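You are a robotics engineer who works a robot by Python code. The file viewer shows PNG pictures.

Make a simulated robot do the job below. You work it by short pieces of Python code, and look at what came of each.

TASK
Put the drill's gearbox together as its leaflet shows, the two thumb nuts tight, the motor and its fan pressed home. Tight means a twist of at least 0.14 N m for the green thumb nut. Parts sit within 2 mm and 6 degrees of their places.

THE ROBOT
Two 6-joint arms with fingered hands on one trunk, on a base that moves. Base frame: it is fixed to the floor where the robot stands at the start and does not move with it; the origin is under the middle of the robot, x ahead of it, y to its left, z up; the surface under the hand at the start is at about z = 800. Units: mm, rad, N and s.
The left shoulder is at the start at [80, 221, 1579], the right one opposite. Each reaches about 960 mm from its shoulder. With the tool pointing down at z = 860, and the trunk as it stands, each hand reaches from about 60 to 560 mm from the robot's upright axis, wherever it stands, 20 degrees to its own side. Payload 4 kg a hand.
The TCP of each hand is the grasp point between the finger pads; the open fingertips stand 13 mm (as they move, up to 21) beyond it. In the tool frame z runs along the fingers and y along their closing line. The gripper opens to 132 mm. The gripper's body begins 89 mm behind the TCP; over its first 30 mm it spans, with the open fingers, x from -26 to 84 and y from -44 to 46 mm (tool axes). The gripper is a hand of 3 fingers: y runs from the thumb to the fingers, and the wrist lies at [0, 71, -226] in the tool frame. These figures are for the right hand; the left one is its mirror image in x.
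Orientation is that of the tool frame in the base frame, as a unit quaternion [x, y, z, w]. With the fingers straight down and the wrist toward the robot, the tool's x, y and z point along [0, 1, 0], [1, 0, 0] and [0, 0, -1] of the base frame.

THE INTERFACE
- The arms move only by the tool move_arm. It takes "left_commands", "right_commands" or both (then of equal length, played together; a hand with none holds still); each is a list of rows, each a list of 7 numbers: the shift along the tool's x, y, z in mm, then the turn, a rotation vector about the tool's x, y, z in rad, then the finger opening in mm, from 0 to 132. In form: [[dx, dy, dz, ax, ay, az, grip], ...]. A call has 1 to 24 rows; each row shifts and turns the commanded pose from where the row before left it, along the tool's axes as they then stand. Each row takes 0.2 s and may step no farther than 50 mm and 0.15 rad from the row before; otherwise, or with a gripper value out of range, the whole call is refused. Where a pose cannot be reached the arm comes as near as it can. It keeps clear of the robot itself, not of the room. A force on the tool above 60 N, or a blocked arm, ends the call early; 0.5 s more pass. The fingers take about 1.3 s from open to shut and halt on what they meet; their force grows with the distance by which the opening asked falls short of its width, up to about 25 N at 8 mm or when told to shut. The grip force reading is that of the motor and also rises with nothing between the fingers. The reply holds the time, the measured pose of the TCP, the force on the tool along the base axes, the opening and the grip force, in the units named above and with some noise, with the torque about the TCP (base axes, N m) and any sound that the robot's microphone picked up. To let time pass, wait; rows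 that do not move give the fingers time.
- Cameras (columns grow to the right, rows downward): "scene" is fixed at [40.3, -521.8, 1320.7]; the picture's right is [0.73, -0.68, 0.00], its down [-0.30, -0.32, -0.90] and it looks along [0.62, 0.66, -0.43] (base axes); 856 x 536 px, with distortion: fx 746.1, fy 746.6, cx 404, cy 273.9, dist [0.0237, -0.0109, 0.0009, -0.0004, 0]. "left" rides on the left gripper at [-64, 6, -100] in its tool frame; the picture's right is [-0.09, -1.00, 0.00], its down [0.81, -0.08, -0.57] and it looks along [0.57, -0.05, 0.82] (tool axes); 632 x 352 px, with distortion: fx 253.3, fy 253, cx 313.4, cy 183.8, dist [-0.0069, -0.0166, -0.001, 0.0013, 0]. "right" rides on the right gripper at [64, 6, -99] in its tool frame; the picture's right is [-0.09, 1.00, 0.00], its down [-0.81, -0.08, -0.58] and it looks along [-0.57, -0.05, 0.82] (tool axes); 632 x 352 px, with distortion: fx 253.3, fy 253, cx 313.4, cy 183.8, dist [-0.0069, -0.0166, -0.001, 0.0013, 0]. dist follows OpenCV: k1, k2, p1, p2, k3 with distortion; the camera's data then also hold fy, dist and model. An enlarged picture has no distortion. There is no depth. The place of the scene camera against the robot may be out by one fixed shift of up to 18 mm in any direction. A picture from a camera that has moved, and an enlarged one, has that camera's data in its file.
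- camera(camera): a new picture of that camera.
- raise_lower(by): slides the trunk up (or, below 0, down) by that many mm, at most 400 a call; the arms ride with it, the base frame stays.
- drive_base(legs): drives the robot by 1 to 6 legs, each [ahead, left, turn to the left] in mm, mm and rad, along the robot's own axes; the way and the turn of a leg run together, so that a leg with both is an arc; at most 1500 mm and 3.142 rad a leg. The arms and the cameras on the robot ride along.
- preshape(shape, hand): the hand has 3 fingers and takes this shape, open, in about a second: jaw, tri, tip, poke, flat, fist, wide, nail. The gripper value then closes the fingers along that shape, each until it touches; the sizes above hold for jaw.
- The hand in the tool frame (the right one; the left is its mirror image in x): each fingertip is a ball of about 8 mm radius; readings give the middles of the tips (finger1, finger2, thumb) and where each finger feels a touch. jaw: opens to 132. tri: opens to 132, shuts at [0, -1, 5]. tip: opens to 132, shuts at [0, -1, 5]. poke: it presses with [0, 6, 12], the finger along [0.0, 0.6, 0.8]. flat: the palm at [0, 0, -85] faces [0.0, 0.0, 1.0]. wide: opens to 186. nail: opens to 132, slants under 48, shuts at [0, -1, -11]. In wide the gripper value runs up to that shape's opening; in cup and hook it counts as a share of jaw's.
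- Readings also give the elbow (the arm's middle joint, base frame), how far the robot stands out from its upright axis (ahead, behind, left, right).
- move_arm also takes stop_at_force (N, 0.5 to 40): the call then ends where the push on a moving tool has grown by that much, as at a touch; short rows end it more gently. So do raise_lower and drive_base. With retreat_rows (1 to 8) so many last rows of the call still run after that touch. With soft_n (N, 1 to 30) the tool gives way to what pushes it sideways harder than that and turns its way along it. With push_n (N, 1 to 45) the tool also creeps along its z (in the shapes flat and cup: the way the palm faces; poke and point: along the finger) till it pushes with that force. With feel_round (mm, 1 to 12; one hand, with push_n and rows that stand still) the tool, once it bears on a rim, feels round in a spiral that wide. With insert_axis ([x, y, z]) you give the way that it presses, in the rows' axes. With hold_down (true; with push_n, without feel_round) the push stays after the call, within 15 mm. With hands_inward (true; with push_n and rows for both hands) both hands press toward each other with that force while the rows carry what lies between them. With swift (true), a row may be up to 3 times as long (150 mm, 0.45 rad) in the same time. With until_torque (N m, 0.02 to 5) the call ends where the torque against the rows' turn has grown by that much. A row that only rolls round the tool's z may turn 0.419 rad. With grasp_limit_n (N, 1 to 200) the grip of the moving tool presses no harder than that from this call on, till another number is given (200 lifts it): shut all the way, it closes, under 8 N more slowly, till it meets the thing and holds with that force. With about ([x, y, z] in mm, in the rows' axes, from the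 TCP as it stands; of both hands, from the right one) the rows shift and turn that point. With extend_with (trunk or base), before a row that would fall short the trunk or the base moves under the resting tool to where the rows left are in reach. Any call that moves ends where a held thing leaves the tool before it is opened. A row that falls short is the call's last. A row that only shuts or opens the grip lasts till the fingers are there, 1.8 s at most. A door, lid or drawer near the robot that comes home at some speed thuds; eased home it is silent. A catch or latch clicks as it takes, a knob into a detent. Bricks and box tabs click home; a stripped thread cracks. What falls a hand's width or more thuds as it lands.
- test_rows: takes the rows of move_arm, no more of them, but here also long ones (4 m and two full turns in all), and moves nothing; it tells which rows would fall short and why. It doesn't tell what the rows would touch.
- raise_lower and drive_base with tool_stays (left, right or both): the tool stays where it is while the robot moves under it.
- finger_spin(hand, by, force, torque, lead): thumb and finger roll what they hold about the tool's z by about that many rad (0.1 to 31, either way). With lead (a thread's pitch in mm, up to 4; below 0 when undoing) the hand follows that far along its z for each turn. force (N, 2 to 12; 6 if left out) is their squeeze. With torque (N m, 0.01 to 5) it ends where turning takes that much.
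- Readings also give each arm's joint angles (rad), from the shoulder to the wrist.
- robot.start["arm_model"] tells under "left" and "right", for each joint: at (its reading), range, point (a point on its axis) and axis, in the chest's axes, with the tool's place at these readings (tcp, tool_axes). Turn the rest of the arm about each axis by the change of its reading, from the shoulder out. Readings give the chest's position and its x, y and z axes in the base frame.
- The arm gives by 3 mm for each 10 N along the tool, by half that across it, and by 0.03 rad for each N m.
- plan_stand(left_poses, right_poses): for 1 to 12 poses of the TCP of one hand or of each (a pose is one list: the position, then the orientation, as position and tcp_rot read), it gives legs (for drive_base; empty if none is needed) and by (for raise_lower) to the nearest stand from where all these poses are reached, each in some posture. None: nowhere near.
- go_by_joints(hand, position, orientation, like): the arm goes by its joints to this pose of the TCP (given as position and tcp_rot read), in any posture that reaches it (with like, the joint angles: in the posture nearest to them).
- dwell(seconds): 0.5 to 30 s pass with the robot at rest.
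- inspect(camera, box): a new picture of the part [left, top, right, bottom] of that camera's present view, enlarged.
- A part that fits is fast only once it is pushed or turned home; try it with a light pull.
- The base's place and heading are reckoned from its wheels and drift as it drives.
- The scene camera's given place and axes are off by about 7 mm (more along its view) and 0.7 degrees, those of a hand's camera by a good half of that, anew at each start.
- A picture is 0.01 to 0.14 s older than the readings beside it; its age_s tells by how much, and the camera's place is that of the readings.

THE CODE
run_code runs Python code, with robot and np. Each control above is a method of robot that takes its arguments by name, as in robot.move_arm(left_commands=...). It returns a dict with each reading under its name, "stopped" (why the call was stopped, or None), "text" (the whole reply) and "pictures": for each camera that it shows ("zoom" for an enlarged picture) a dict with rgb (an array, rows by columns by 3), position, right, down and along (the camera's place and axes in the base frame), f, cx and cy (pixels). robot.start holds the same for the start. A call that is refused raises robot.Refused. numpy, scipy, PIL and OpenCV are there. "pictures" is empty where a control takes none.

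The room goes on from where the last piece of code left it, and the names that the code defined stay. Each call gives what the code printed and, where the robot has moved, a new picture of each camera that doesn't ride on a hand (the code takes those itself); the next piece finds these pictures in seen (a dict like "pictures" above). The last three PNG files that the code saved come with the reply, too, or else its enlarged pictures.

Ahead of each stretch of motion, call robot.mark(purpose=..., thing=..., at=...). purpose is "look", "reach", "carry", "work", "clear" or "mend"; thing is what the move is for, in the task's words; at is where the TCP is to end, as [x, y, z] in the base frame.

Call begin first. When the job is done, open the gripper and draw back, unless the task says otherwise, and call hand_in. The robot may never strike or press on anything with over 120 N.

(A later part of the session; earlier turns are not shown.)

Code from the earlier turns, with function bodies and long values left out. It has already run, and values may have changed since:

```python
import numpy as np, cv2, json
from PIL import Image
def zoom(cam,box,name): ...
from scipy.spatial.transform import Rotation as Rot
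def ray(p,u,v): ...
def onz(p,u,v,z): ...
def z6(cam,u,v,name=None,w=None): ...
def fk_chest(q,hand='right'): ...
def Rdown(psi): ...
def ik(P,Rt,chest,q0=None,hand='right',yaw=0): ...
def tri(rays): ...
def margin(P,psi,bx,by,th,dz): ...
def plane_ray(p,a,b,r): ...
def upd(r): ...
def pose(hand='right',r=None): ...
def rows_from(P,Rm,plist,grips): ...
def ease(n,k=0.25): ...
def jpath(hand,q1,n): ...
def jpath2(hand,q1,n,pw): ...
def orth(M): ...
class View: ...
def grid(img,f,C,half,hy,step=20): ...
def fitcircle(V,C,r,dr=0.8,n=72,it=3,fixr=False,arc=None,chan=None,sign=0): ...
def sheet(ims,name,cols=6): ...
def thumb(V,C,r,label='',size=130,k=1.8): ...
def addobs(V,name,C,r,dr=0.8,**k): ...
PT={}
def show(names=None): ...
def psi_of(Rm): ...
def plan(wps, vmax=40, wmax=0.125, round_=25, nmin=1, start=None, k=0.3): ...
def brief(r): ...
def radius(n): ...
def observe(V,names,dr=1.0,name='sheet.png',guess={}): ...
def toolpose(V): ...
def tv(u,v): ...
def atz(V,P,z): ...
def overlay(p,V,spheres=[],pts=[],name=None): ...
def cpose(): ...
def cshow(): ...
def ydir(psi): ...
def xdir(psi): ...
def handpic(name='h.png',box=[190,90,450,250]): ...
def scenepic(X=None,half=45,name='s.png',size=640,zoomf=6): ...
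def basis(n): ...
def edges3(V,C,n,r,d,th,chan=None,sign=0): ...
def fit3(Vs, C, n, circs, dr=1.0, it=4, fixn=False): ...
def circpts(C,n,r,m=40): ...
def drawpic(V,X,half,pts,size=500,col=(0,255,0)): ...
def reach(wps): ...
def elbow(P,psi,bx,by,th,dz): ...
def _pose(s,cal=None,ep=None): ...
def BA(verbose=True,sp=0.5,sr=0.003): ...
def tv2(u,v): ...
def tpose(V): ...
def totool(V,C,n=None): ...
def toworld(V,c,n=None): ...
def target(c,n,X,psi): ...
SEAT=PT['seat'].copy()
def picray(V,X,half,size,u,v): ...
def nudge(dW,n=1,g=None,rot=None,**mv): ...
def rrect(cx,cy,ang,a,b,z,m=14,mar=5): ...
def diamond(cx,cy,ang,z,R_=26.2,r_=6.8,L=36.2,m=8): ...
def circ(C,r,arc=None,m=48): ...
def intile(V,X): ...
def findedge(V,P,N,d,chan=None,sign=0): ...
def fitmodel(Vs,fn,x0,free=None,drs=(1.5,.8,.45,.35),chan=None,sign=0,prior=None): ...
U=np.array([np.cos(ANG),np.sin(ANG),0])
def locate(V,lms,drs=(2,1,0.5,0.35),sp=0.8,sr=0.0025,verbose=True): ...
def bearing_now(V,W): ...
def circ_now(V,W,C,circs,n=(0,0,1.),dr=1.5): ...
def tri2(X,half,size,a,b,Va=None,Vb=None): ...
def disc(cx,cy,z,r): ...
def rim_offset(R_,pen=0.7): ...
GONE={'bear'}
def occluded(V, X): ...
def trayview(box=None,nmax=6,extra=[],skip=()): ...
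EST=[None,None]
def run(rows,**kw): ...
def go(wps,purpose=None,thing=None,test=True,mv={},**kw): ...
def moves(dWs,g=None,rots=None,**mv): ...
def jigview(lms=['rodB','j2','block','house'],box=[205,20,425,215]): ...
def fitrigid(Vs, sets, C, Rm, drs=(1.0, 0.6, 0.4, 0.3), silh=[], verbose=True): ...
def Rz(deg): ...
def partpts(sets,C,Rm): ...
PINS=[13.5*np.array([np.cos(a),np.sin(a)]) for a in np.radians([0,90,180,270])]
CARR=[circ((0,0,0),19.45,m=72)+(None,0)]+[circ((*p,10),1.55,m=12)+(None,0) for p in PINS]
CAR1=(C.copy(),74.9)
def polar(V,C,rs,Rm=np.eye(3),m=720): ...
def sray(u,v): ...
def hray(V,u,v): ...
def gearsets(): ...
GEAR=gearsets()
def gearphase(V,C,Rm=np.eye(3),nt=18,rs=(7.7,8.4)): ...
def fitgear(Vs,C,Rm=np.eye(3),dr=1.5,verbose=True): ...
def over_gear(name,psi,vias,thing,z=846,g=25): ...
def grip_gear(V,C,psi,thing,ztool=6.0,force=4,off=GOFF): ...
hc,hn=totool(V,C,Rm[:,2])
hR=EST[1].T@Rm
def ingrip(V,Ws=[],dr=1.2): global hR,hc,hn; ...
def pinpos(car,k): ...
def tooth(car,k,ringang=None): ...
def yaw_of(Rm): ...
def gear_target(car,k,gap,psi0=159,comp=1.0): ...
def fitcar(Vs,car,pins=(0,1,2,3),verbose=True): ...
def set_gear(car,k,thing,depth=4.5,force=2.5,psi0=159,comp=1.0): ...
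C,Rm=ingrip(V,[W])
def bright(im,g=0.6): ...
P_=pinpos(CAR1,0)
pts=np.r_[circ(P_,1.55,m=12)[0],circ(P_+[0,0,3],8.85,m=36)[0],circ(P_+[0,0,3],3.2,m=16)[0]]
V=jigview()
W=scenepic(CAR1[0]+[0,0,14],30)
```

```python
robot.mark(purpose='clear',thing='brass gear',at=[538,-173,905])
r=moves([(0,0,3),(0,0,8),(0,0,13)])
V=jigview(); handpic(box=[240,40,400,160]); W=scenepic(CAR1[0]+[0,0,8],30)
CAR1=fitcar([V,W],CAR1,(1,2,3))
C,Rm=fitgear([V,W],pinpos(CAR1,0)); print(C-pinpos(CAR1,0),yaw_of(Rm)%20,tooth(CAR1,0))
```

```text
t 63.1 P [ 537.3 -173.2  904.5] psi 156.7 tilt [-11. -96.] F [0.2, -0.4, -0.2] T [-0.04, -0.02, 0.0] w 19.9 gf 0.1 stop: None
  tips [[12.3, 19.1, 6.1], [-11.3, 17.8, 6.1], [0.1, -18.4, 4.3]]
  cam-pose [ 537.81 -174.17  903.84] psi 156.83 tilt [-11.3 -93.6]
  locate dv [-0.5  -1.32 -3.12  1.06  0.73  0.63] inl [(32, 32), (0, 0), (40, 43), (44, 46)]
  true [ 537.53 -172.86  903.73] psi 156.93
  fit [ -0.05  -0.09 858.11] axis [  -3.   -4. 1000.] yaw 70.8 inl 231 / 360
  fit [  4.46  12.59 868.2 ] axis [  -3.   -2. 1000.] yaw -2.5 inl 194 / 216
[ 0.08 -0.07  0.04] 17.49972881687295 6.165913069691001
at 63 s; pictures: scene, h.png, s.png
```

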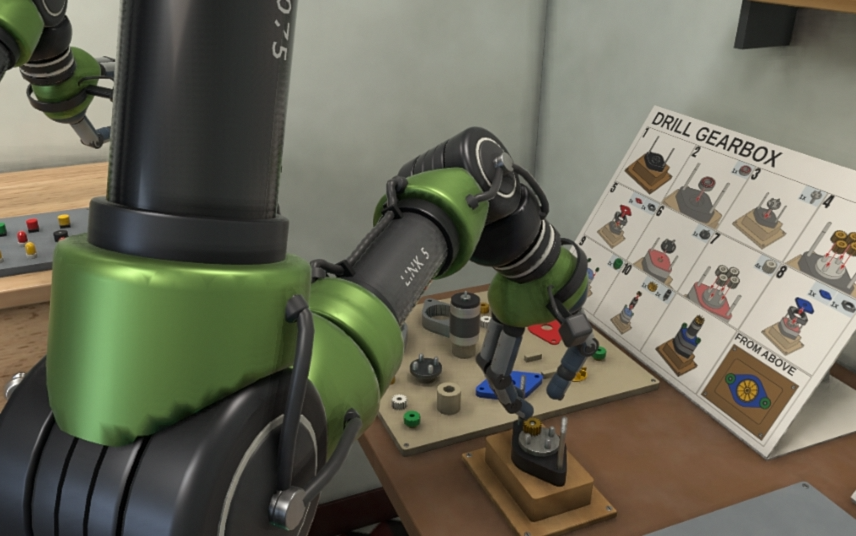

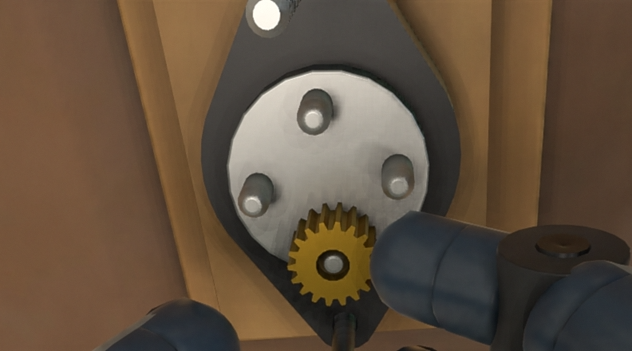

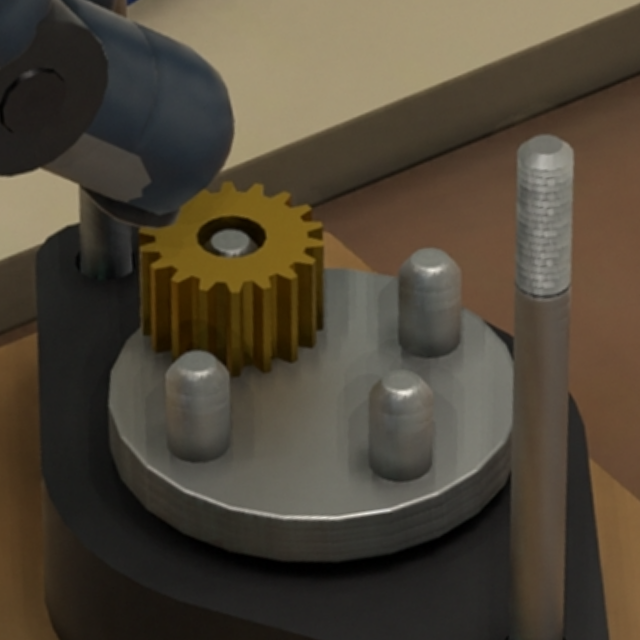

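```python
GONE.add('b4')
REL=(yaw_of(Rm)-CAR1[1])%20; print('rel',REL)
def tooth(car,k): return (car[1]+90*k+REL)%20
NT=np.array([0,0.04,-1.]); NT/=np.linalg.norm(NT); CT=np.array([-0.3,2.8,3.8])
def over_gear(name,psi,vias,thing,up=16,g=23,up2=30,vmax=38):
    Pg,Rg=target(CT,NT,PT[name],psi)
    r=go(vias+[(Pg+[0,0,up+up2],Rg,g),(Pg+[0,0,up],Rg,g)],'reach',thing,vmax=vmax,round_=24)
    V=trayview([270,100,365,175],skip=[name]); handpic()
    C,Rm=fitgear([V],PT[name]); print('  moved by',C-PT[name]); return V,C
def grip_gear(C,psi,thing,force=4):
    Pg,Rg=target(CT,NT,np.r_[C[:2],819.05],psi)
    rows,out=plan([(Pg,Rg,21)],start=tuple(EST),vmax=7)
    robot.mark(purpose='reach',thing=thing,at=[float(x) for x in Pg])
    return run(rows+[[0,0,0,0,0,0,0]],grasp_limit_n=force)
def fingers(w):
    a=w/2+8; return [((sx*12,a,5),(sx*12,a+17,-11),7.3) for sx in (1,-1)]+[((sx*12,a+17,-11),(sx*12,a*0.6+42,-39),11.5) for sx in (1,-1)]+[((sx*12,a*0.6+42,-39),(sx*12,30,-85),11.5) for sx in (1,-1)]+[((0,-a-.5,4),(0,-a-14,-17),7.6),((0,-a-14,-17),(0,-a*0.6-42,-45),11)]
def clearance(P,Rm,obst,ws=(7,16)):
    best=1e9
    for w in ws:
        for a,b,r_ in fingers(w):
            X=P+(np.array(a)+np.linspace(0,1,8)[:,None]*(np.array(b)-np.array(a)))@Rm.T
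            for c,R_,zt in obst:
                d=np.hypot(np.maximum(np.linalg.norm(X[:,:2]-c[:2],axis=1)-R_,0),np.maximum(X[:,2]-zt,0))-r_; best=min(best,d.min())
    return best
RODS=[(SEAT+36*U,2.5,908.3),(SEAT-36*U,2.5,908.3)]
def options(car,k,placed,psis=range(120,181,5),c=CT,n=NT):
    ob=[(pinpos(car,j),8.85 if j in placed else 2.4,car[0][2]+10) for j in range(4) if j!=k]; out=[]
    for psi in psis:
        E=0
        for e in np.arange(0,7,.25):
            Pg,Rg=target(c,n,pinpos(car,k)+[0,0,10-e],psi)
            if clearance(Pg,Rg,ob)<0: break
            E=e
        out.append((psi,float(E),round(float(clearance(Pg,Rg,RODS)),1)))
    return out
print(options(CAR1,2,[0])); print(options(CAR1,1,[0,2])); print(options(CAR1,3,[0,1,2]))
V,C=over_gear('b3',196,[((537,-173,935),160,23),((537,-20,925),185,23)],'brass gear')
```

```text
rel 6.671276658687546
[(120, 2.0, 7.3), (125, 2.0, 8.6), (130, 2.5, 9.8), (135, 3.0, 9.6), (140, 2.75, 8.3), (145, 2.25, 7.0), (150, 2.0, 5.7), (155, 2.0, 4.4), (160, 2.0, 3.1), (165, 2.0, 1.8), (170, 2.0, 0.7), (175, 2.25, -0.4), (180, 2.5, -1.3)]
[(120, 1.25, 5.2), (125, 1.25, 8.1), (130, 1.25, 10.6), (135, 1.25, 13.2), (140, 1.25, 15.7), (145, 1.25, 18.2), (150, 1.5, 20.7), (155, 2.0, 22.5), (160, 2.75, 22.1), (165, 2.5, 20.8), (170, 2.0, 19.6), (175, 1.5, 18.4), (180, 1.25, 16.3)]
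[(120, 1.75, -6.5), (125, 1.75, -3.7), (130, 1.75, -1.0), (135, 1.75, 1.4), (140, 1.75, 3.6), (145, 1.75, 5.9), (150, 1.75, 8.3), (155, 1.75, 10.7), (160, 1.75, 12.2), (165, 1.75, 9.8), (170, 1.75, 7.4), (175, 1.75, 5.0), (180, 1.75, 2.8)]
t 65.9 P [540.9  46.2 838.8] psi -163.9 tilt [-10.  40.] F [-1.2, 0.4, -0.5] T [0.01, 0.02, 0.01] w 21.6 gf 0.0 stop: None
  tips [[11.7, 18.9, 4.6], [-11.4, 19.4, 6.1], [-0.8, -20.6, 3.7]]
  cam-pose [542.97  46.22 839.65] psi -164.00 tilt [-7.8 38.1]
  lm ['w4', 'r2B', 'r2A', 's2']
  locate dv [ 1.14  0.76 -2.12 -0.13  0.33  2.28] inl [(32, 32), (32, 32), (24, 32), (17, 32)]
  true [542.69  47.66 837.91] psi -163.88
  fit [  6.27 226.94 819.01] axis [  -7.    2. 1000.] yaw -2.8 inl 102 / 108
  moved by [-0.04 -0.09  0.01]
at 66 s; pictures: scene, h.png
```

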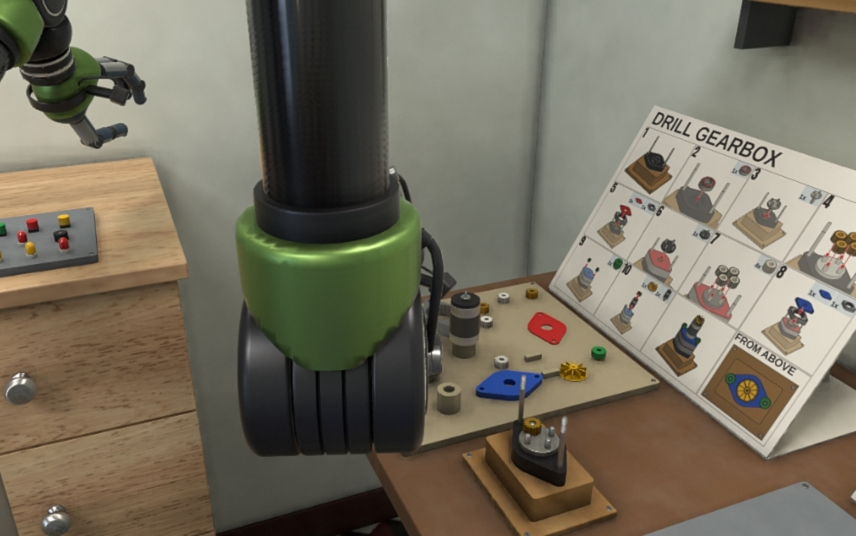

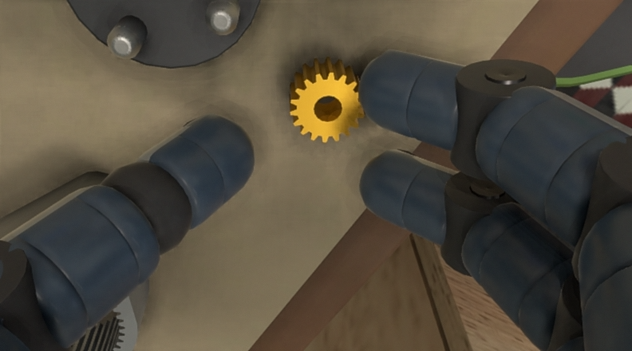

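```python
def pick_gear(C,Rm0,psi,thing,name):
    global hc,hn,hR
    r=grip_gear(C,psi,thing); GONE.add(name)
    P,Rt=EST; hc=CT.copy(); hR=Rt.T@Rm0; hn=hR[:,2]
    robot.mark(purpose='carry',thing=thing,at=[float(P[0]),float(P[1]),float(P[2]+18)])
    r=moves([(0,0,4),(0,0,7),(0,0,7)])
    V=trayview([270,125,365,185],nmax=4); ingrip(V); handpic(box=[250,115,390,200]); return V
_,Rm0=fitgear([V],PT['b3'],verbose=False)
V=pick_gear(C,Rz(yaw_of(Rm0)),196,'brass gear','b3')
```

```text
t 68.0 P [537.2  41.9 825.6] psi -163.9 tilt [-11.  38.] F [0.0, 0.6, 0.7] T [0.01, -0.07, -0.02] w 5.6 gf 3.1 stop: None
  tips [[11.5, 10.1, 5.4], [-11.3, 9.9, 6.1], [0.6, -13.1, 3.9]]
  > right_touch: [[6.2, 6.1, 5.7], [-6.2, 5.5, 5.9], [-0.2, -8.1, 8.1]]
  cam-pose [538.67  41.33 824.99] psi -163.86 tilt [-8.4 36.5]
t 69.2 P [537.3  41.6 841.7] psi -163.9 tilt [-10.  40.] F [-0.6, -0.2, -1.0] T [0.0, -0.04, 0.04] w 5.8 gf 3.9 stop: None
  tips [[11.5, 10.1, 5.4], [-11.3, 9.9, 6.1], [0.6, -13.1, 3.9]]
  > right_touch: [[6.7, 5.8, 5.4], [-5.9, 5.1, 7.0], [-0.7, -5.8, 6.4]]
  cam-pose [538.54  40.88 841.69] psi -163.99 tilt [-8.2 36.1]
  lm ['w4', 'r2B', 'r2A', 's2']
  locate dv [-1.05  1.58 -0.35 -0.54  1.11  0.91] inl [(32, 32), (28, 32), (19, 32), (17, 29)]
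  true [538.61  42.45 841.63] psi -163.92
  fit [  5.23 225.61 835.93] axis [ 23.  40. 999.] yaw -4.6 inl 72 / 108
  in hand [-0.93  2.51  5.81] [ -35.    5. -999.]
at 69 s; pictures: scene, h.png
```

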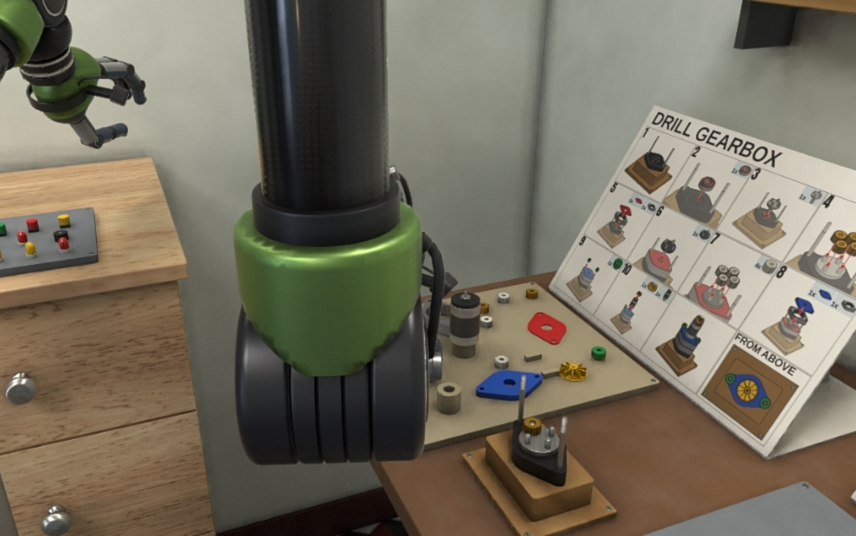

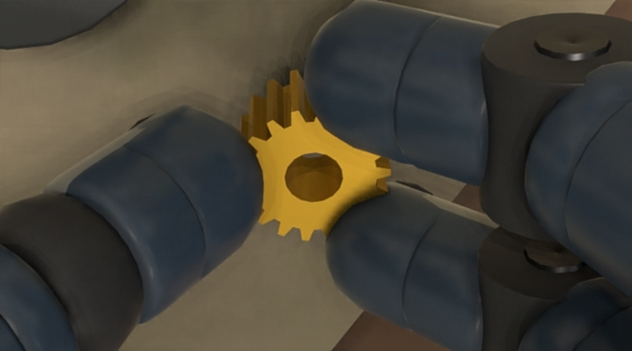

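```python
LOG=[]; CMD=[EST[0].copy(),EST[1].copy()]
_run0=run
def run(rows,**kw):
    r=_run0(rows,**kw)
    P,Rm=CMD
    for w in rows: P=P+Rm@np.array(w[:3]); Rm=Rm@Rot.from_rotvec(w[3:6]).as_matrix()
    CMD[:]=P,Rm
    LOG.append(dict(rows=rows,kw=kw,cmd=(P.copy(),Rm.copy()),r={k:v for k,v in r.items() if k!='pictures'}))
    return r
def note_true():
    LOG[-1]['true']=(EST[0].copy(),EST[1].copy()); print('  true-cmd',EST[0]-CMD[0],np.round(Rot.from_matrix(EST[1]@CMD[1].T).as_rotvec()*1000))
def to_pin(car,k,vias,thing,psi0,gap=4):
    Pg,Rg=gear_target(car,k,gap,psi0); print('psi',psi_of(Rg),options(car,k,PLACED,[round(psi_of(Rg))],hc,hn))
    zc=max(938,Pg[2]+25)
    r=go(vias+[((Pg[0],Pg[1],zc),Rg,0),(Pg,Rg,0)],'carry',thing,vmax=32,round_=24)
    V=jigview(JL); note_true(); handpic(box=[240,80,400,200]); W=scenepic(car[0]+[0,0,14],30)
    C,Rm=ingrip(V,[W]); print('  bottom vs pin',C-10*Rm[:,2]-pinpos(car,k)); return V,W
JL=['rodB','j2','block','house']; PLACED=[0]
V,W=to_pin(CAR1,3,[((537,30,890),190,0),((540,-90,942),170,0)],'brass gear',160)
```

```text
psi 168.18240724128356 [(168, 3.0, 7.4)]
t 72.5 P [ 542.4 -190.4  888.2] psi 168.1 tilt [30.  1.] F [0.4, -0.3, -0.2] T [0.0, 0.03, 0.03] w 5.4 gf 3.7 stop: None
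  tips [[11.5, 10.1, 5.4], [-11.3, 9.9, 6.1], [0.5, -11.9, 4.8]]
  > right_touch: [[5.6, 6.3, 4.9], [-7.6, 5.9, 6.7], [-0.3, -6.3, 7.1]]
  cam-pose [ 543.38 -191.54  888.2 ] psi 168.08 tilt [28.7  0.2]
  locate dv [-2.18  1.56 -1.67  1.22  1.32  0.65] inl [(18, 20), (0, 0), (44, 49), (38, 43)]
  true [ 542.55 -189.55  888.62] psi 168.21
  true-cmd [-2.9 -0.4  0.7] [-5.  2.  0.]
  fit [  9.63  -5.15 882.9 ] axis [ 36.   6. 999.] yaw -33.1 inl 91 / 216
  in hand [-0.7   2.62  5.75] [ -43.  -27. -999.]
  bottom vs pin [-3.42 -0.68  4.75]
at 72 s; pictures: scene, h.png, s.png
```

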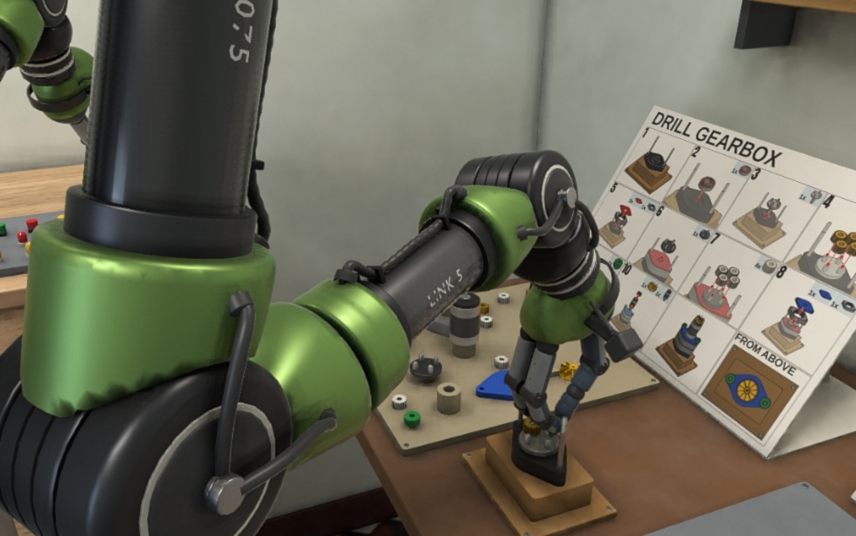

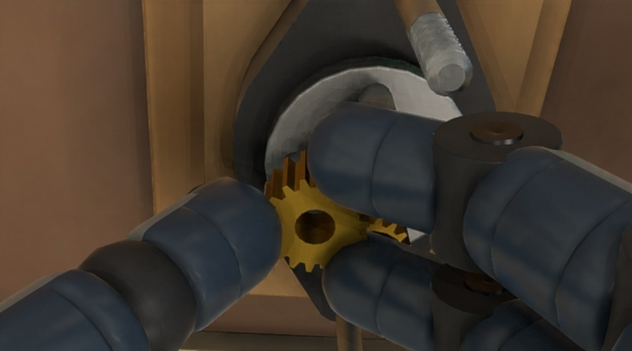

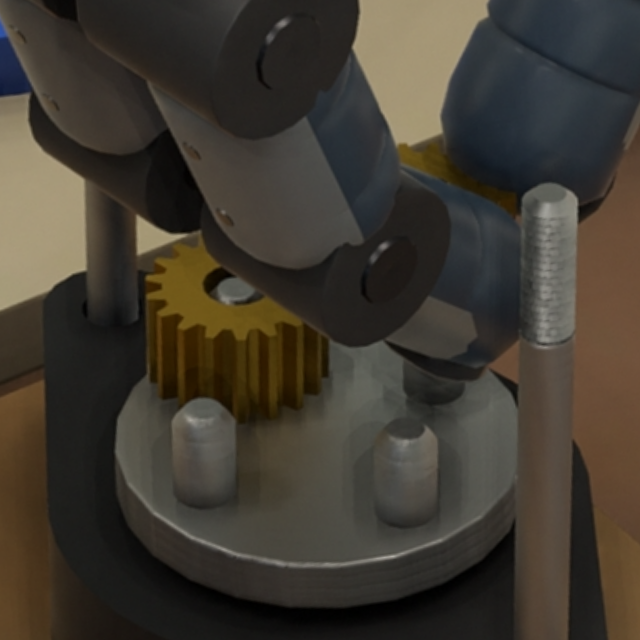

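```python
def gear_err(V,W,car,k):
    C,Rm=ingrip(V,[W] if W else []); e=C-10*Rm[:,2]-pinpos(car,k); print('  bottom vs pin',e,'phase err %.1f'%((yaw_of(Rm)-tooth(car,k)+10)%20-10)); return e
def look_pin(car,k):
    V=jigview(JL,[215,40,415,200]); note_true(); W=scenepic(car[0]+[0,0,14],30); return V,W,gear_err(V,None,car,k)
e=gear_err(V,None,CAR1,3)
robot.mark(purpose='carry',thing='brass gear',at=[float(x) for x in EST[0]-e+[0,0,1]])
d=-e+[0,0,1.2]; r=moves([d*0.4,d*0.4,d*0.2])
V,W,e=look_pin(CAR1,3); handpic(box=[240,80,400,200])
```

```text
fit [  9.57  -5.39 883.33] axis [  20.   11. 1000.] yaw -33.7 inl 68 / 108
  in hand [-0.47  2.64  5.32] [ -45.  -12. -999.]
  bottom vs pin [-3.33 -0.97  5.18] phase err -1.2
t 73.4 P [ 546.2 -189.3  886.8] psi 168.1 tilt [30.  1.] F [0.0, 0.4, -0.3] T [0.04, 0.0, 0.02] w 5.4 gf 3.9 stop: None
  tips [[11.5, 10.1, 5.4], [-11.3, 9.9, 6.1], [0.5, -11.9, 4.8]]
  > right_touch: [[6.4, 6.8, 5.7], [-7.0, 6.2, 7.2], [-0.5, -6.0, 7.6]]
  cam-pose [ 546.48 -190.2   886.04] psi 168.16 tilt [30.9  0.4]
  locate dv [ 0.04  0.53 -1.52  0.6   0.59  1.26] inl [(18, 18), (0, 0), (28, 31), (35, 44)]
  true [ 546.21 -188.84  885.38] psi 168.24
  true-cmd [-2.58 -0.67  1.43] [-5.  3.  1.]
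  fit [ 13.17  -4.92 880.5 ] axis [ 34.  13. 999.] yaw -33.4 inl 67 / 108
  in hand [-0.23  2.65  4.91] [ -49.  -24. -998.]
  bottom vs pin [ 0.13 -0.52  2.35] phase err -0.9
at 73 s; pictures: scene, s.png, h.png
```

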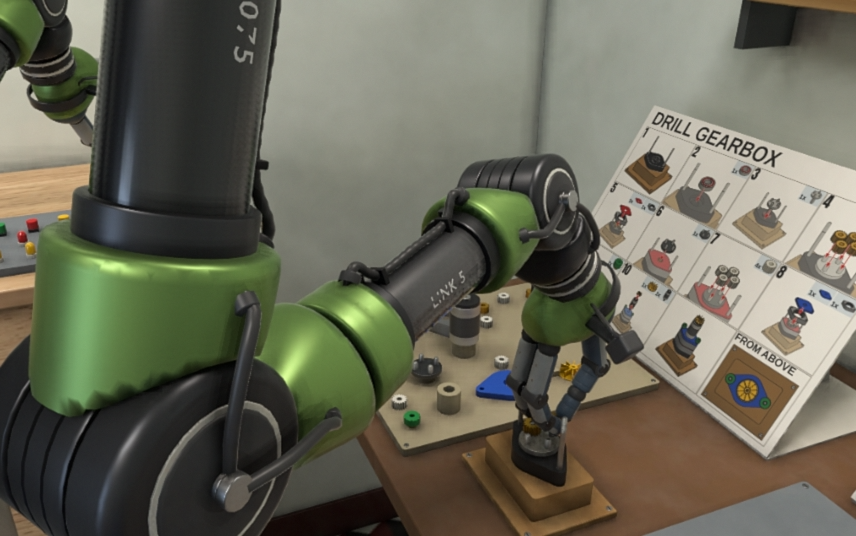

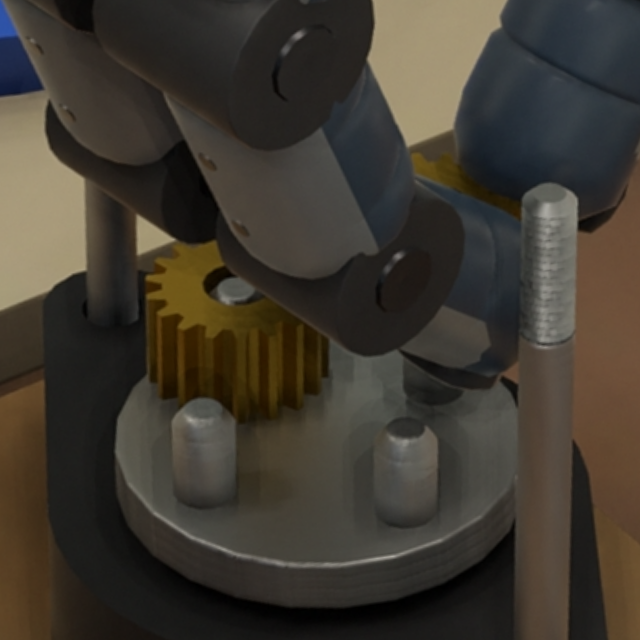

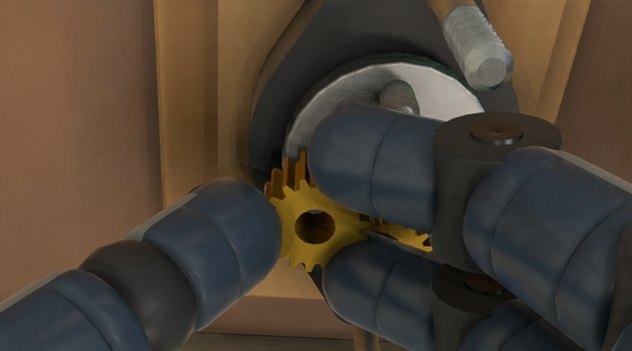

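```python
def drop_gear(d,thing,rise=22):
    n=max(2,int(np.ceil(abs(d[2])/1.2)))
    robot.mark(purpose='carry',thing=thing,at=[float(x) for x in EST[0]+d])
    r=moves([np.array([d[0]/2*(i<2),d[1]/2*(i<2),d[2]/n]) for i in range(n)],stop_at_force=2)
    robot.mark(purpose='clear',thing=thing,at=[float(x) for x in EST[0]+[0,0,rise]])
    r=moves([(0,0,0),(0,0,2),(0,0,7),(0,0,rise-9)],g=16.5)
def check_gear(car,k,placed):
    V=jigview(JL); note_true(); handpic(box=[240,40,400,160]); W=scenepic(car[0]+[0,0,8],30)
    cs={}
    for j in placed:
        try:
            C,Rm=fitgear([V,W],pinpos(car,j),verbose=False); cs[j]=C; print('  gear',j,C-pinpos(car,j),'axis',np.round(Rm[:,2]*1000),'rel %.1f'%((yaw_of(Rm)-car[1]-90*j)%20))
        except Exception as ex: print(j,ex)
    return V,W,cs
drop_gear(np.array([-0.2,0.2,-4.1]),'brass gear')
PLACED.append(3); V,W,cs=check_gear(CAR1,3,PLACED); CAR1=fitcar([V,W],CAR1,(1,2))
```

```text
t 74.9 P [ 544.6 -188.6  883.3] psi 168.1 tilt [30.  1.] F [0.5, -0.2, -0.3] T [-0.01, -0.03, -0.04] w 4.3 gf 4.0 stop: stopped in row 4 (right hand): the force on the tool changed by as much as was asked; the commanded pose now lies on the row's line, as far along as the tool got
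  tips [[12.2, 7.7, 3.9], [-11.7, 6.3, 4.0], [0.2, -7.6, 1.8]]
  > stopped in row 4 (right hand): the force on the tool changed by as much as was asked; the commanded pose now lies on the row's line, as far along as the tool got
  cam-pose [ 547.97 -190.18  881.64] psi 168.09 tilt [29.2  0.2]
t 76.8 P [ 546.6 -189.3  904.3] psi 168.1 tilt [30.  1.] F [-0.2, -0.3, -0.5] T [0.03, 0.02, -0.02] w 15.7 gf 0.1 stop: None
  tips [[12.1, 16.1, 5.1], [-11.7, 16.2, 4.9], [1.0, -17.7, 3.9]]
  cam-pose [ 546.21 -189.86  903.73] psi 168.21 tilt [32.1 -0.4]
  locate dv [ 0.75 -0.22 -1.16  0.57  1.35  0.26] inl [(24, 26), (0, 0), (51, 59), (43, 47)]
  true [ 546.04 -188.6   904.3 ] psi 168.25
  true-cmd [-2.5  -0.5   2.45] [-5.  2.  1.]
  gear 0 [0.13 0.13 0.05] axis [  -2.   -2. 1000.] rel 6.1
  gear 3 [-0.09  0.84 -0.44] axis [ 12. -46. 999.] rel 3.3
  fit [ -0.3    0.17 858.25] axis [ -11.   -0. 1000.] yaw 70.8 inl 150 / 288
at 77 s; pictures: scene, h.png, s.png
```

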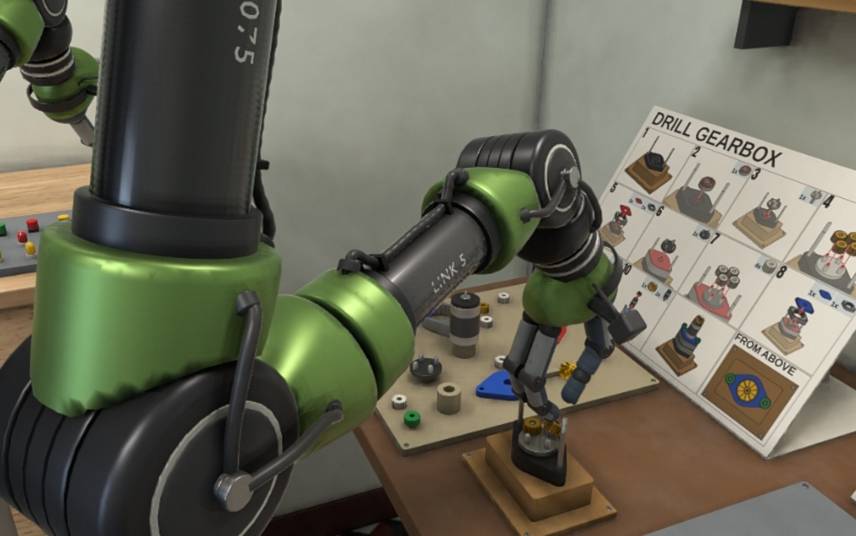

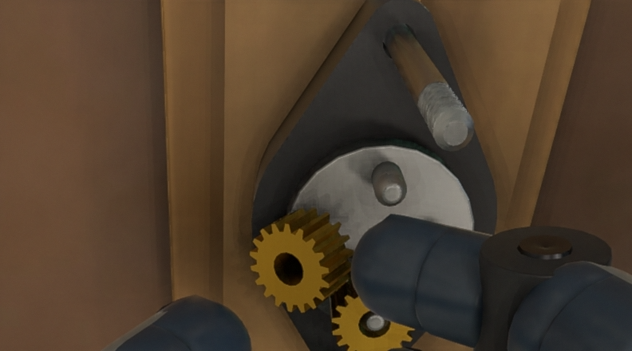

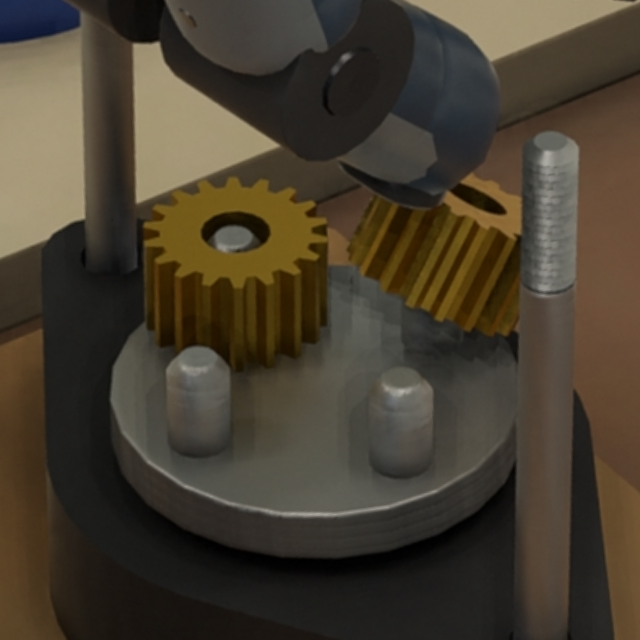

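```python
P3=pinpos(CAR1,3)
sheet([drawpic(X_,P3+[0,0,2],16,circ(P3,1.55,m=12)[0],600) for X_ in (V,W)],'sheet.png')
```

```text
at 77 s; pictures: sheet.png
```

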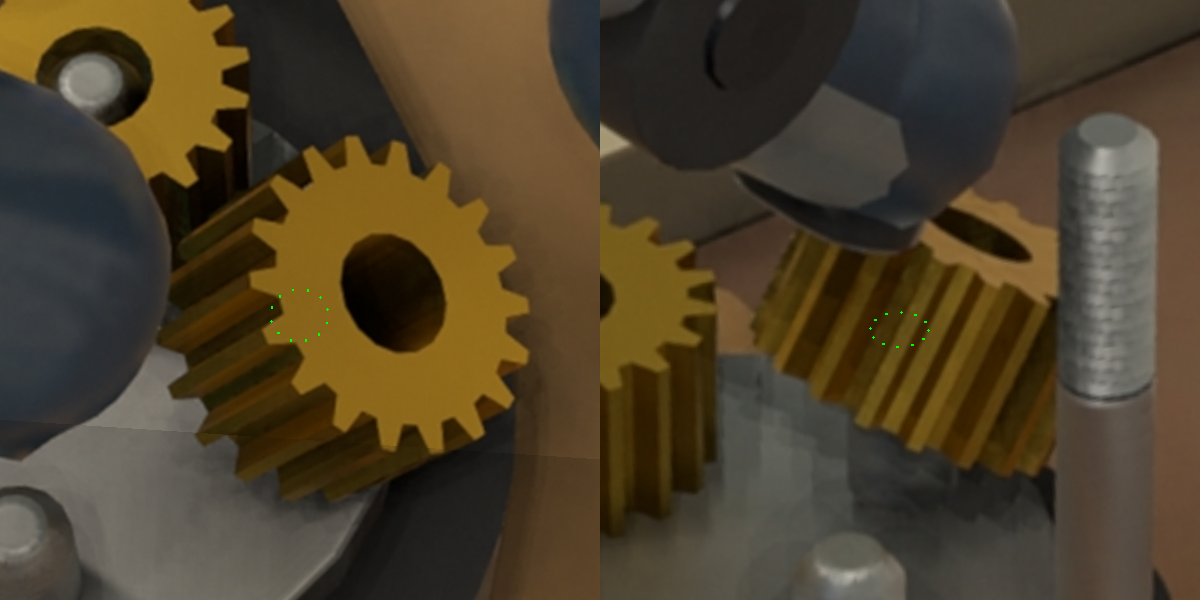

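```python
C0,e=tri([picray(V,P3+[0,0,2],16,600,393,293),picray(W,P3+[0,0,2],16,600,380,235)]); print(C0-P3,e)
R0_=Rot.from_rotvec(np.radians(29)*np.array([0,1,0])).as_matrix()
ph,a=gearphase(V,C0,R0_); C,Rm=fitrigid([V,W],GEAR,C0,R0_@Rz(ph),drs=(.7,.5,.35,.3))
n=Rm[:,2]; print(C-P3,n,np.degrees(np.arccos(n[2])),'bottom',C-10*n-P3)
sheet([drawpic(X_,P3+[0,0,2],16,np.r_[partpts(GEAR,C,Rm),partpts(GEAR[1:],C-10*n,Rm)[::4]],600) for X_ in (V,W)],'sheet.png')
```

```text
[ 4.65 -1.94  4.29] [np.float64(0.12866057631032918), np.float64(0.12866057631028824)]
  fit [ 17.08  -6.08 872.49] axis [ 493. -115.  863.] yaw -3.1 inl 113 / 216
[ 4.63 -1.8   4.34] [ 0.49 -0.11  0.86] 30.3874577147726 bottom [-0.29 -0.65 -4.29]
at 77 s; pictures: sheet.png
```

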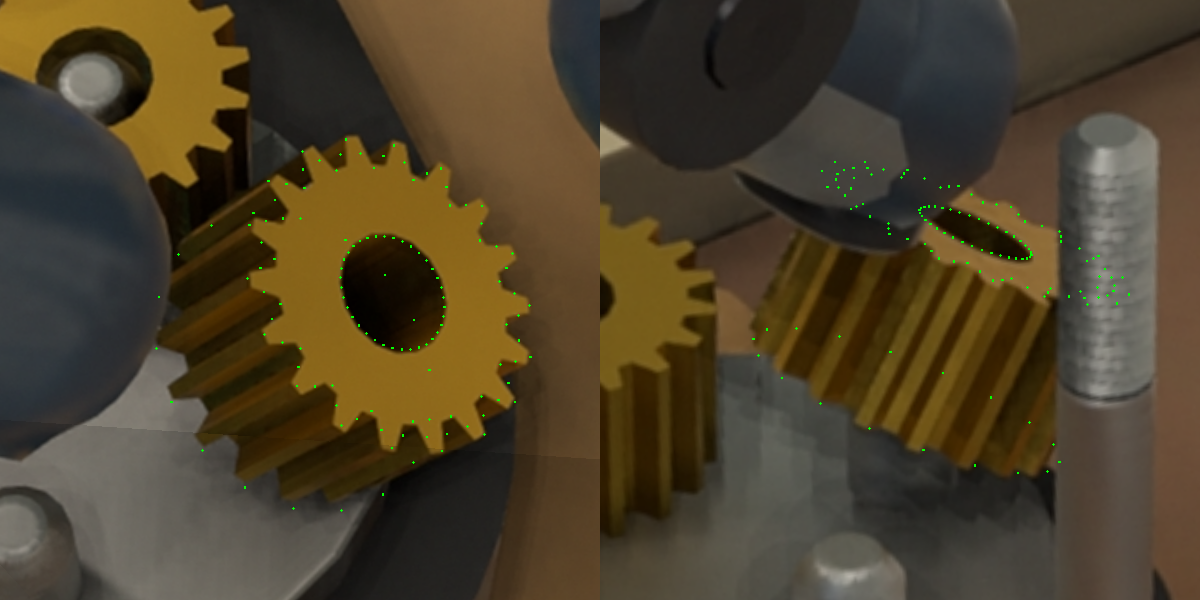

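```python
rad=np.r_[n[:2]/np.linalg.norm(n[:2]),0]; Rt=EST[1]; side=np.cross([0,0,1.],rad); base=P3+side*((C-P3)@side)*0.5
def thumb_at(r_,z): return base+rad*r_+[0,0,z]-Rt@np.array([0,-16.8,4])
r=go([(thumb_at(9,20),Rt,16.5),(thumb_at(8.5,12.6),Rt,16.5)],'mend','brass gear',vmax=5,round_=3)
robot.mark(purpose='mend',thing='brass gear',at=[float(x) for x in thumb_at(-4,12)])
r=moves([-rad*1.6+[0,0,-0.08]]*8,stop_at_force=3)
V=jigview(JL); note_true(); handpic(box=[240,80,400,200]); W=scenepic(CAR1[0]+[0,0,14],30)
```

```text
t 78.6 P [ 534.2 -186.8  886.3] psi 168.1 tilt [30.  1.] F [0.7, 0.2, 1.1] T [0.0, -0.02, -0.01] w 15.7 gf 0.1 stop: None
  tips [[12.1, 16.1, 5.1], [-11.7, 16.2, 4.9], [1.0, -17.7, 3.9]]
  cam-pose [ 534.82 -188.33  885.06] psi 168.15 tilt [28.6  2.1]
t 80.0 P [ 532.7 -185.2  886.8] psi 168.3 tilt [31. -0.] F [0.5, -0.4, 1.1] T [-0.05, -0.03, -0.01] w 17.1 gf 0.0 stop: stopped in row 4 (right hand): the force on the tool changed by as much as was asked; the commanded pose now lies on the row's line, as far along as the tool got
  tips [[12.1, 16.1, 5.1], [-11.7, 16.2, 4.9], [-0.3, -18.0, 4.6]]
  > right_touch: [-, -, [-0.2, -19.7, 15.0]]
  > stopped in row 4 (right hand): the force on the tool changed by as much as was asked; the commanded pose now lies on the row's line, as far along as the tool got
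  cam-pose [ 532.6  -187.43  885.64] psi 168.13 tilt [30.7 -0.5]
  locate dv [-0.17  0.77 -1.07  1.44  0.41  0.91] inl [(29, 32), (0, 0), (39, 51), (40, 45)]
  true [ 531.41 -186.13  885.18] psi 168.21
  true-cmd [ 6.65 -3.38  3.47] [-5.  2.  0.]
at 80 s; pictures: scene, h.png, s.png
```

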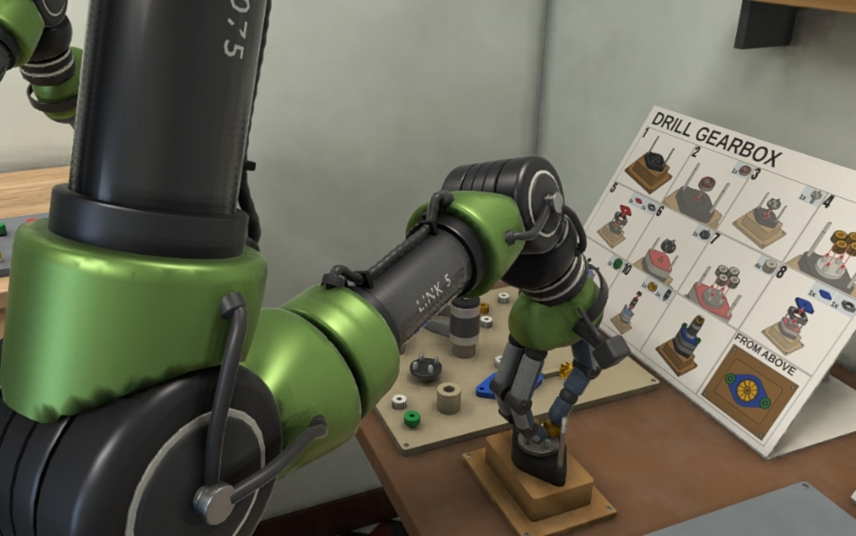

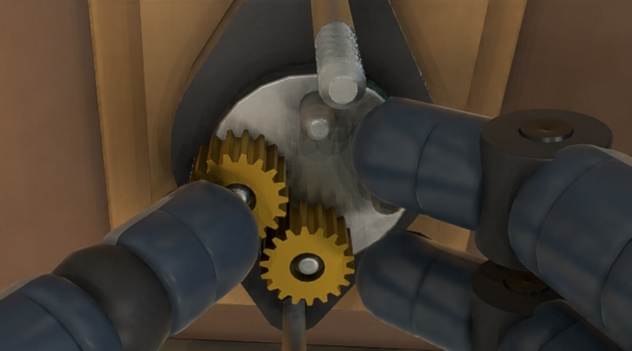

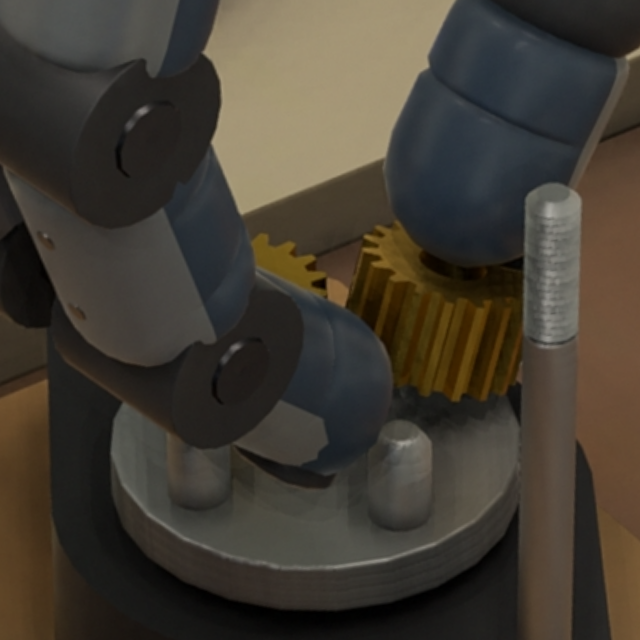

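```python
CMD[:]=EST[0].copy(),EST[1].copy()
sheet([bright(drawpic(X_,P3+[0,0,2],16,circ(P3,1.55,m=12)[0],600),0.75) for X_ in (V,W)],'sheet.png')
```

```text
at 80 s; pictures: sheet.png
```

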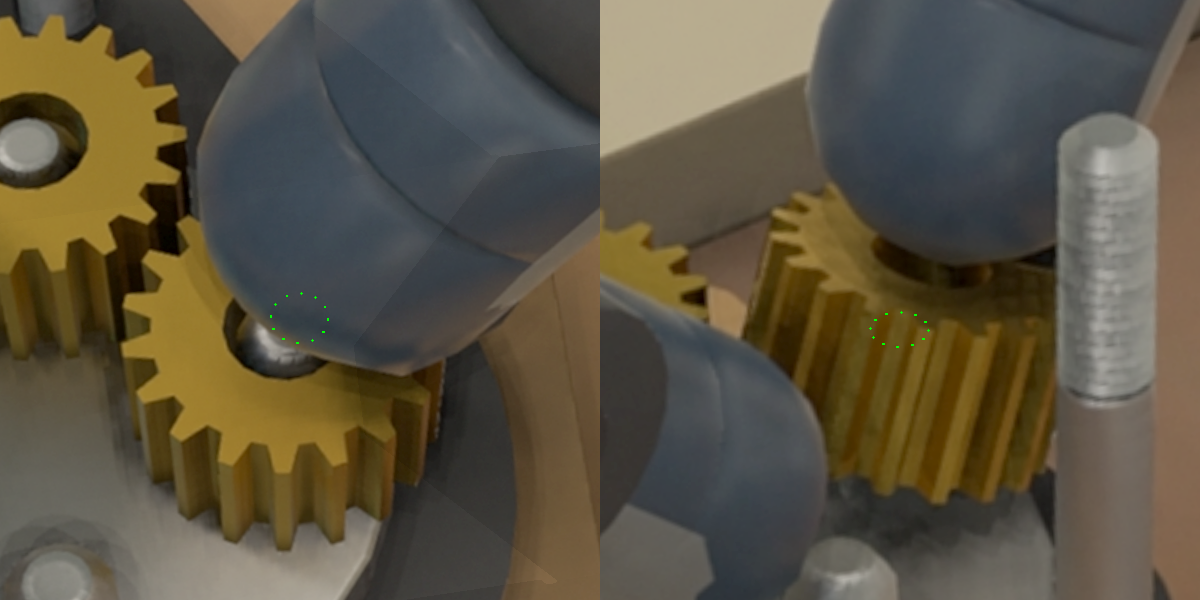

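```python
C0,e=tri([picray(V,P3+[0,0,2],16,600,283,332),picray(W,P3+[0,0,2],16,600,332,262)]); print(C0-P3,e)
R0_=Rot.from_rotvec(np.radians(17)*np.array([1,0,0])).as_matrix()
ph,a=gearphase(V,C0,R0_); C,Rm=fitrigid([V,W],GEAR,C0,R0_@Rz(ph),drs=(.7,.5,.35,.3))
n=Rm[:,2]; print(C-P3,n,np.degrees(np.arccos(n[2])),'bottom',C-10*n-P3)
car=fitcar([V,W],CAR1,(2,))
Pt,Rt=EST; print('thumb',Pt+Rt@[0,-17.5,4]-P3,'touch',Pt+Rt@[-0.2,-19.7,15]-P3)
sheet([drawpic(X_,P3+[0,0,2],16,np.r_[partpts(GEAR,C,Rm),partpts(GEAR[1:],C-10*n,Rm)[::4]],600) for X_ in (V,W)],'sheet.png')
```

```text
[-3.17 -4.33  8.12] [np.float64(0.14963638647505462), np.float64(0.14963638647514735)]
  fit [ 10.04  -7.83 875.53] axis [ -46. -274.  961.] yaw 4.3 inl 61 / 216
[-2.41 -3.55  7.38] [-0.05 -0.27  0.96] 16.103848068273155 bottom [-1.95 -0.82 -2.23]
  fit [ -0.94   0.24 858.14] axis [  -1.    3. 1000.] yaw 70.5 inl 122 / 216
thumb [ 5.6  -2.3  12.93] touch [ 7.8  -2.22  1.93]
at 80 s; pictures: sheet.png
```

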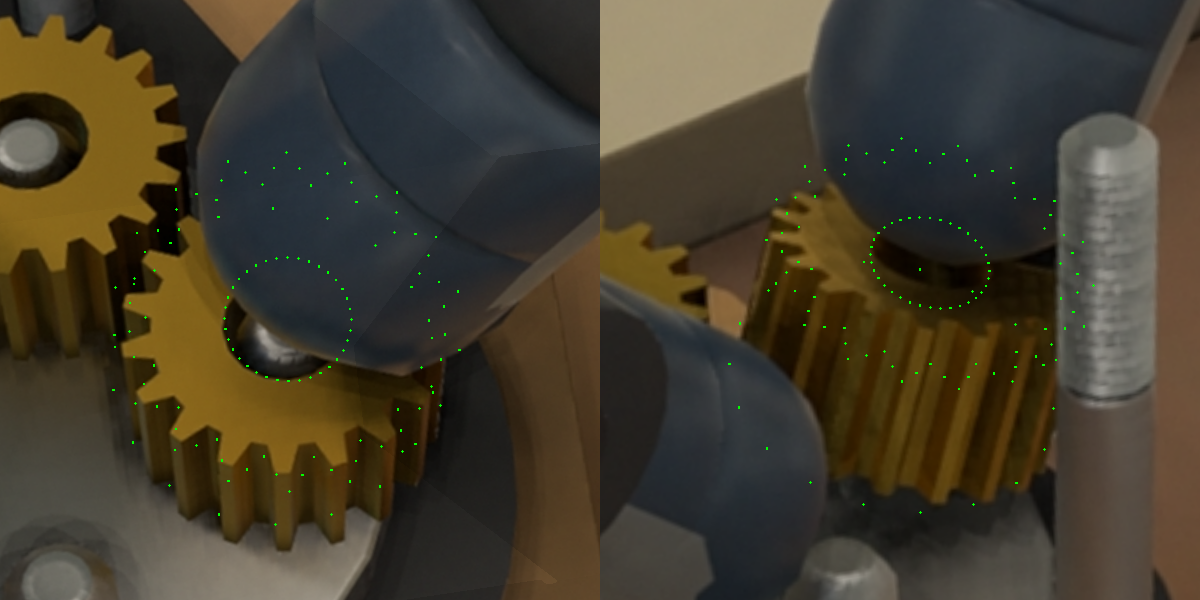

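```python
V=View('right').grab([240,100,380,200]); W=View('scene'); W.grab3(P3,15)
print(V.full['age_s'],W.full['age_s'],V.pose()[0])
sheet([bright(drawpic(X_,P3+[0,0,2],16,circ(P3,1.55,m=12)[0],600),0.75) for X_ in (V,W)],'sheet.png')
```

```text
0.035 0.12 [ 514.94 -246.46  981.55]
at 80 s; pictures: sheet.png
```

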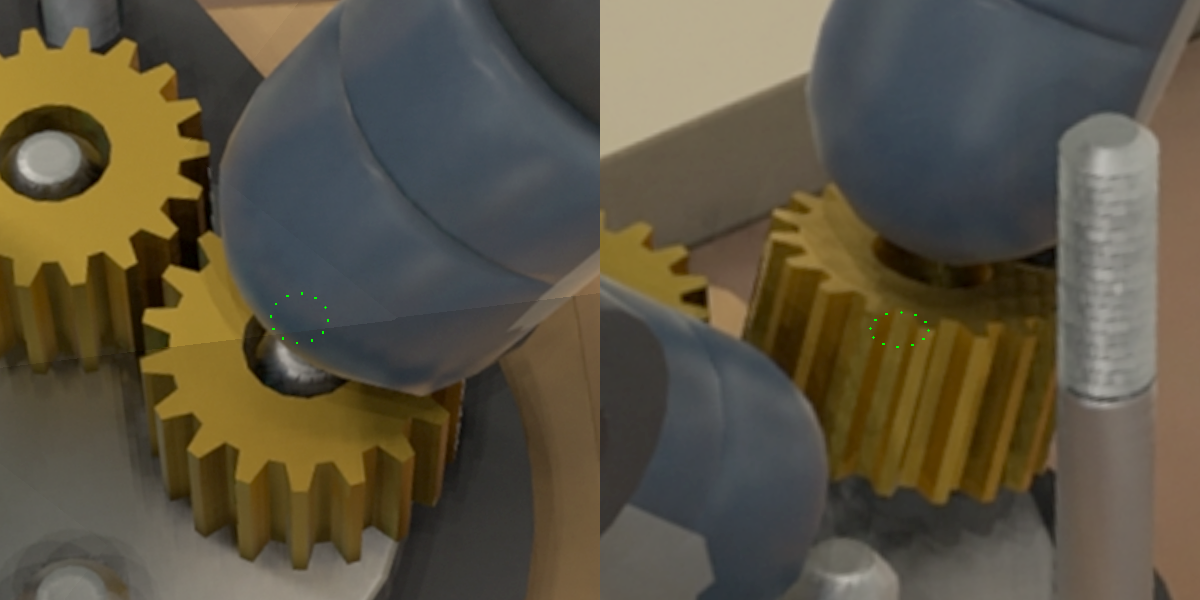

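```python
robot.mark(purpose='clear',thing='brass gear',at=[531,-186,908])
r=moves([(0,0,3),(0,0,8),(0,0,12)])
V,W,cs=check_gear(CAR1,3,PLACED); CAR1=fitcar([V,W],CAR1,(1,2))
```

```text
t 81.3 P [ 532.2 -185.7  908.1] psi 168.3 tilt [31. -0.] F [0.4, -0.1, -0.5] T [-0.03, -0.02, -0.05] w 15.5 gf 0.1 stop: None
  tips [[12.1, 16.1, 5.1], [-11.7, 16.2, 4.9], [0.1, -17.7, 4.4]]
  cam-pose [ 532.57 -186.71  908.52] psi 168.15 tilt [31.9 -0.4]
  locate dv [ 0.56 -0.33 -1.58  1.53  0.7   1.28] inl [(32, 32), (0, 0), (53, 54), (40, 50)]
  true [ 531.53 -185.06  907.9 ] psi 168.21
  true-cmd [ 0.12  1.07 -0.29] [ 0. -1.  0.]
  gear 0 [-0.2  -0.06  0.06] axis [  -4.   -3. 1000.] rel 6.1
  gear 3 [-0.96 -0.07  0.03] axis [  -1.   -2. 1000.] rel 2.6
  fit [ -0.78   0.25 858.27] axis [ -19.   -5. 1000.] yaw 70.5 inl 149 / 288
at 81 s; pictures: scene, h.png, s.png
```

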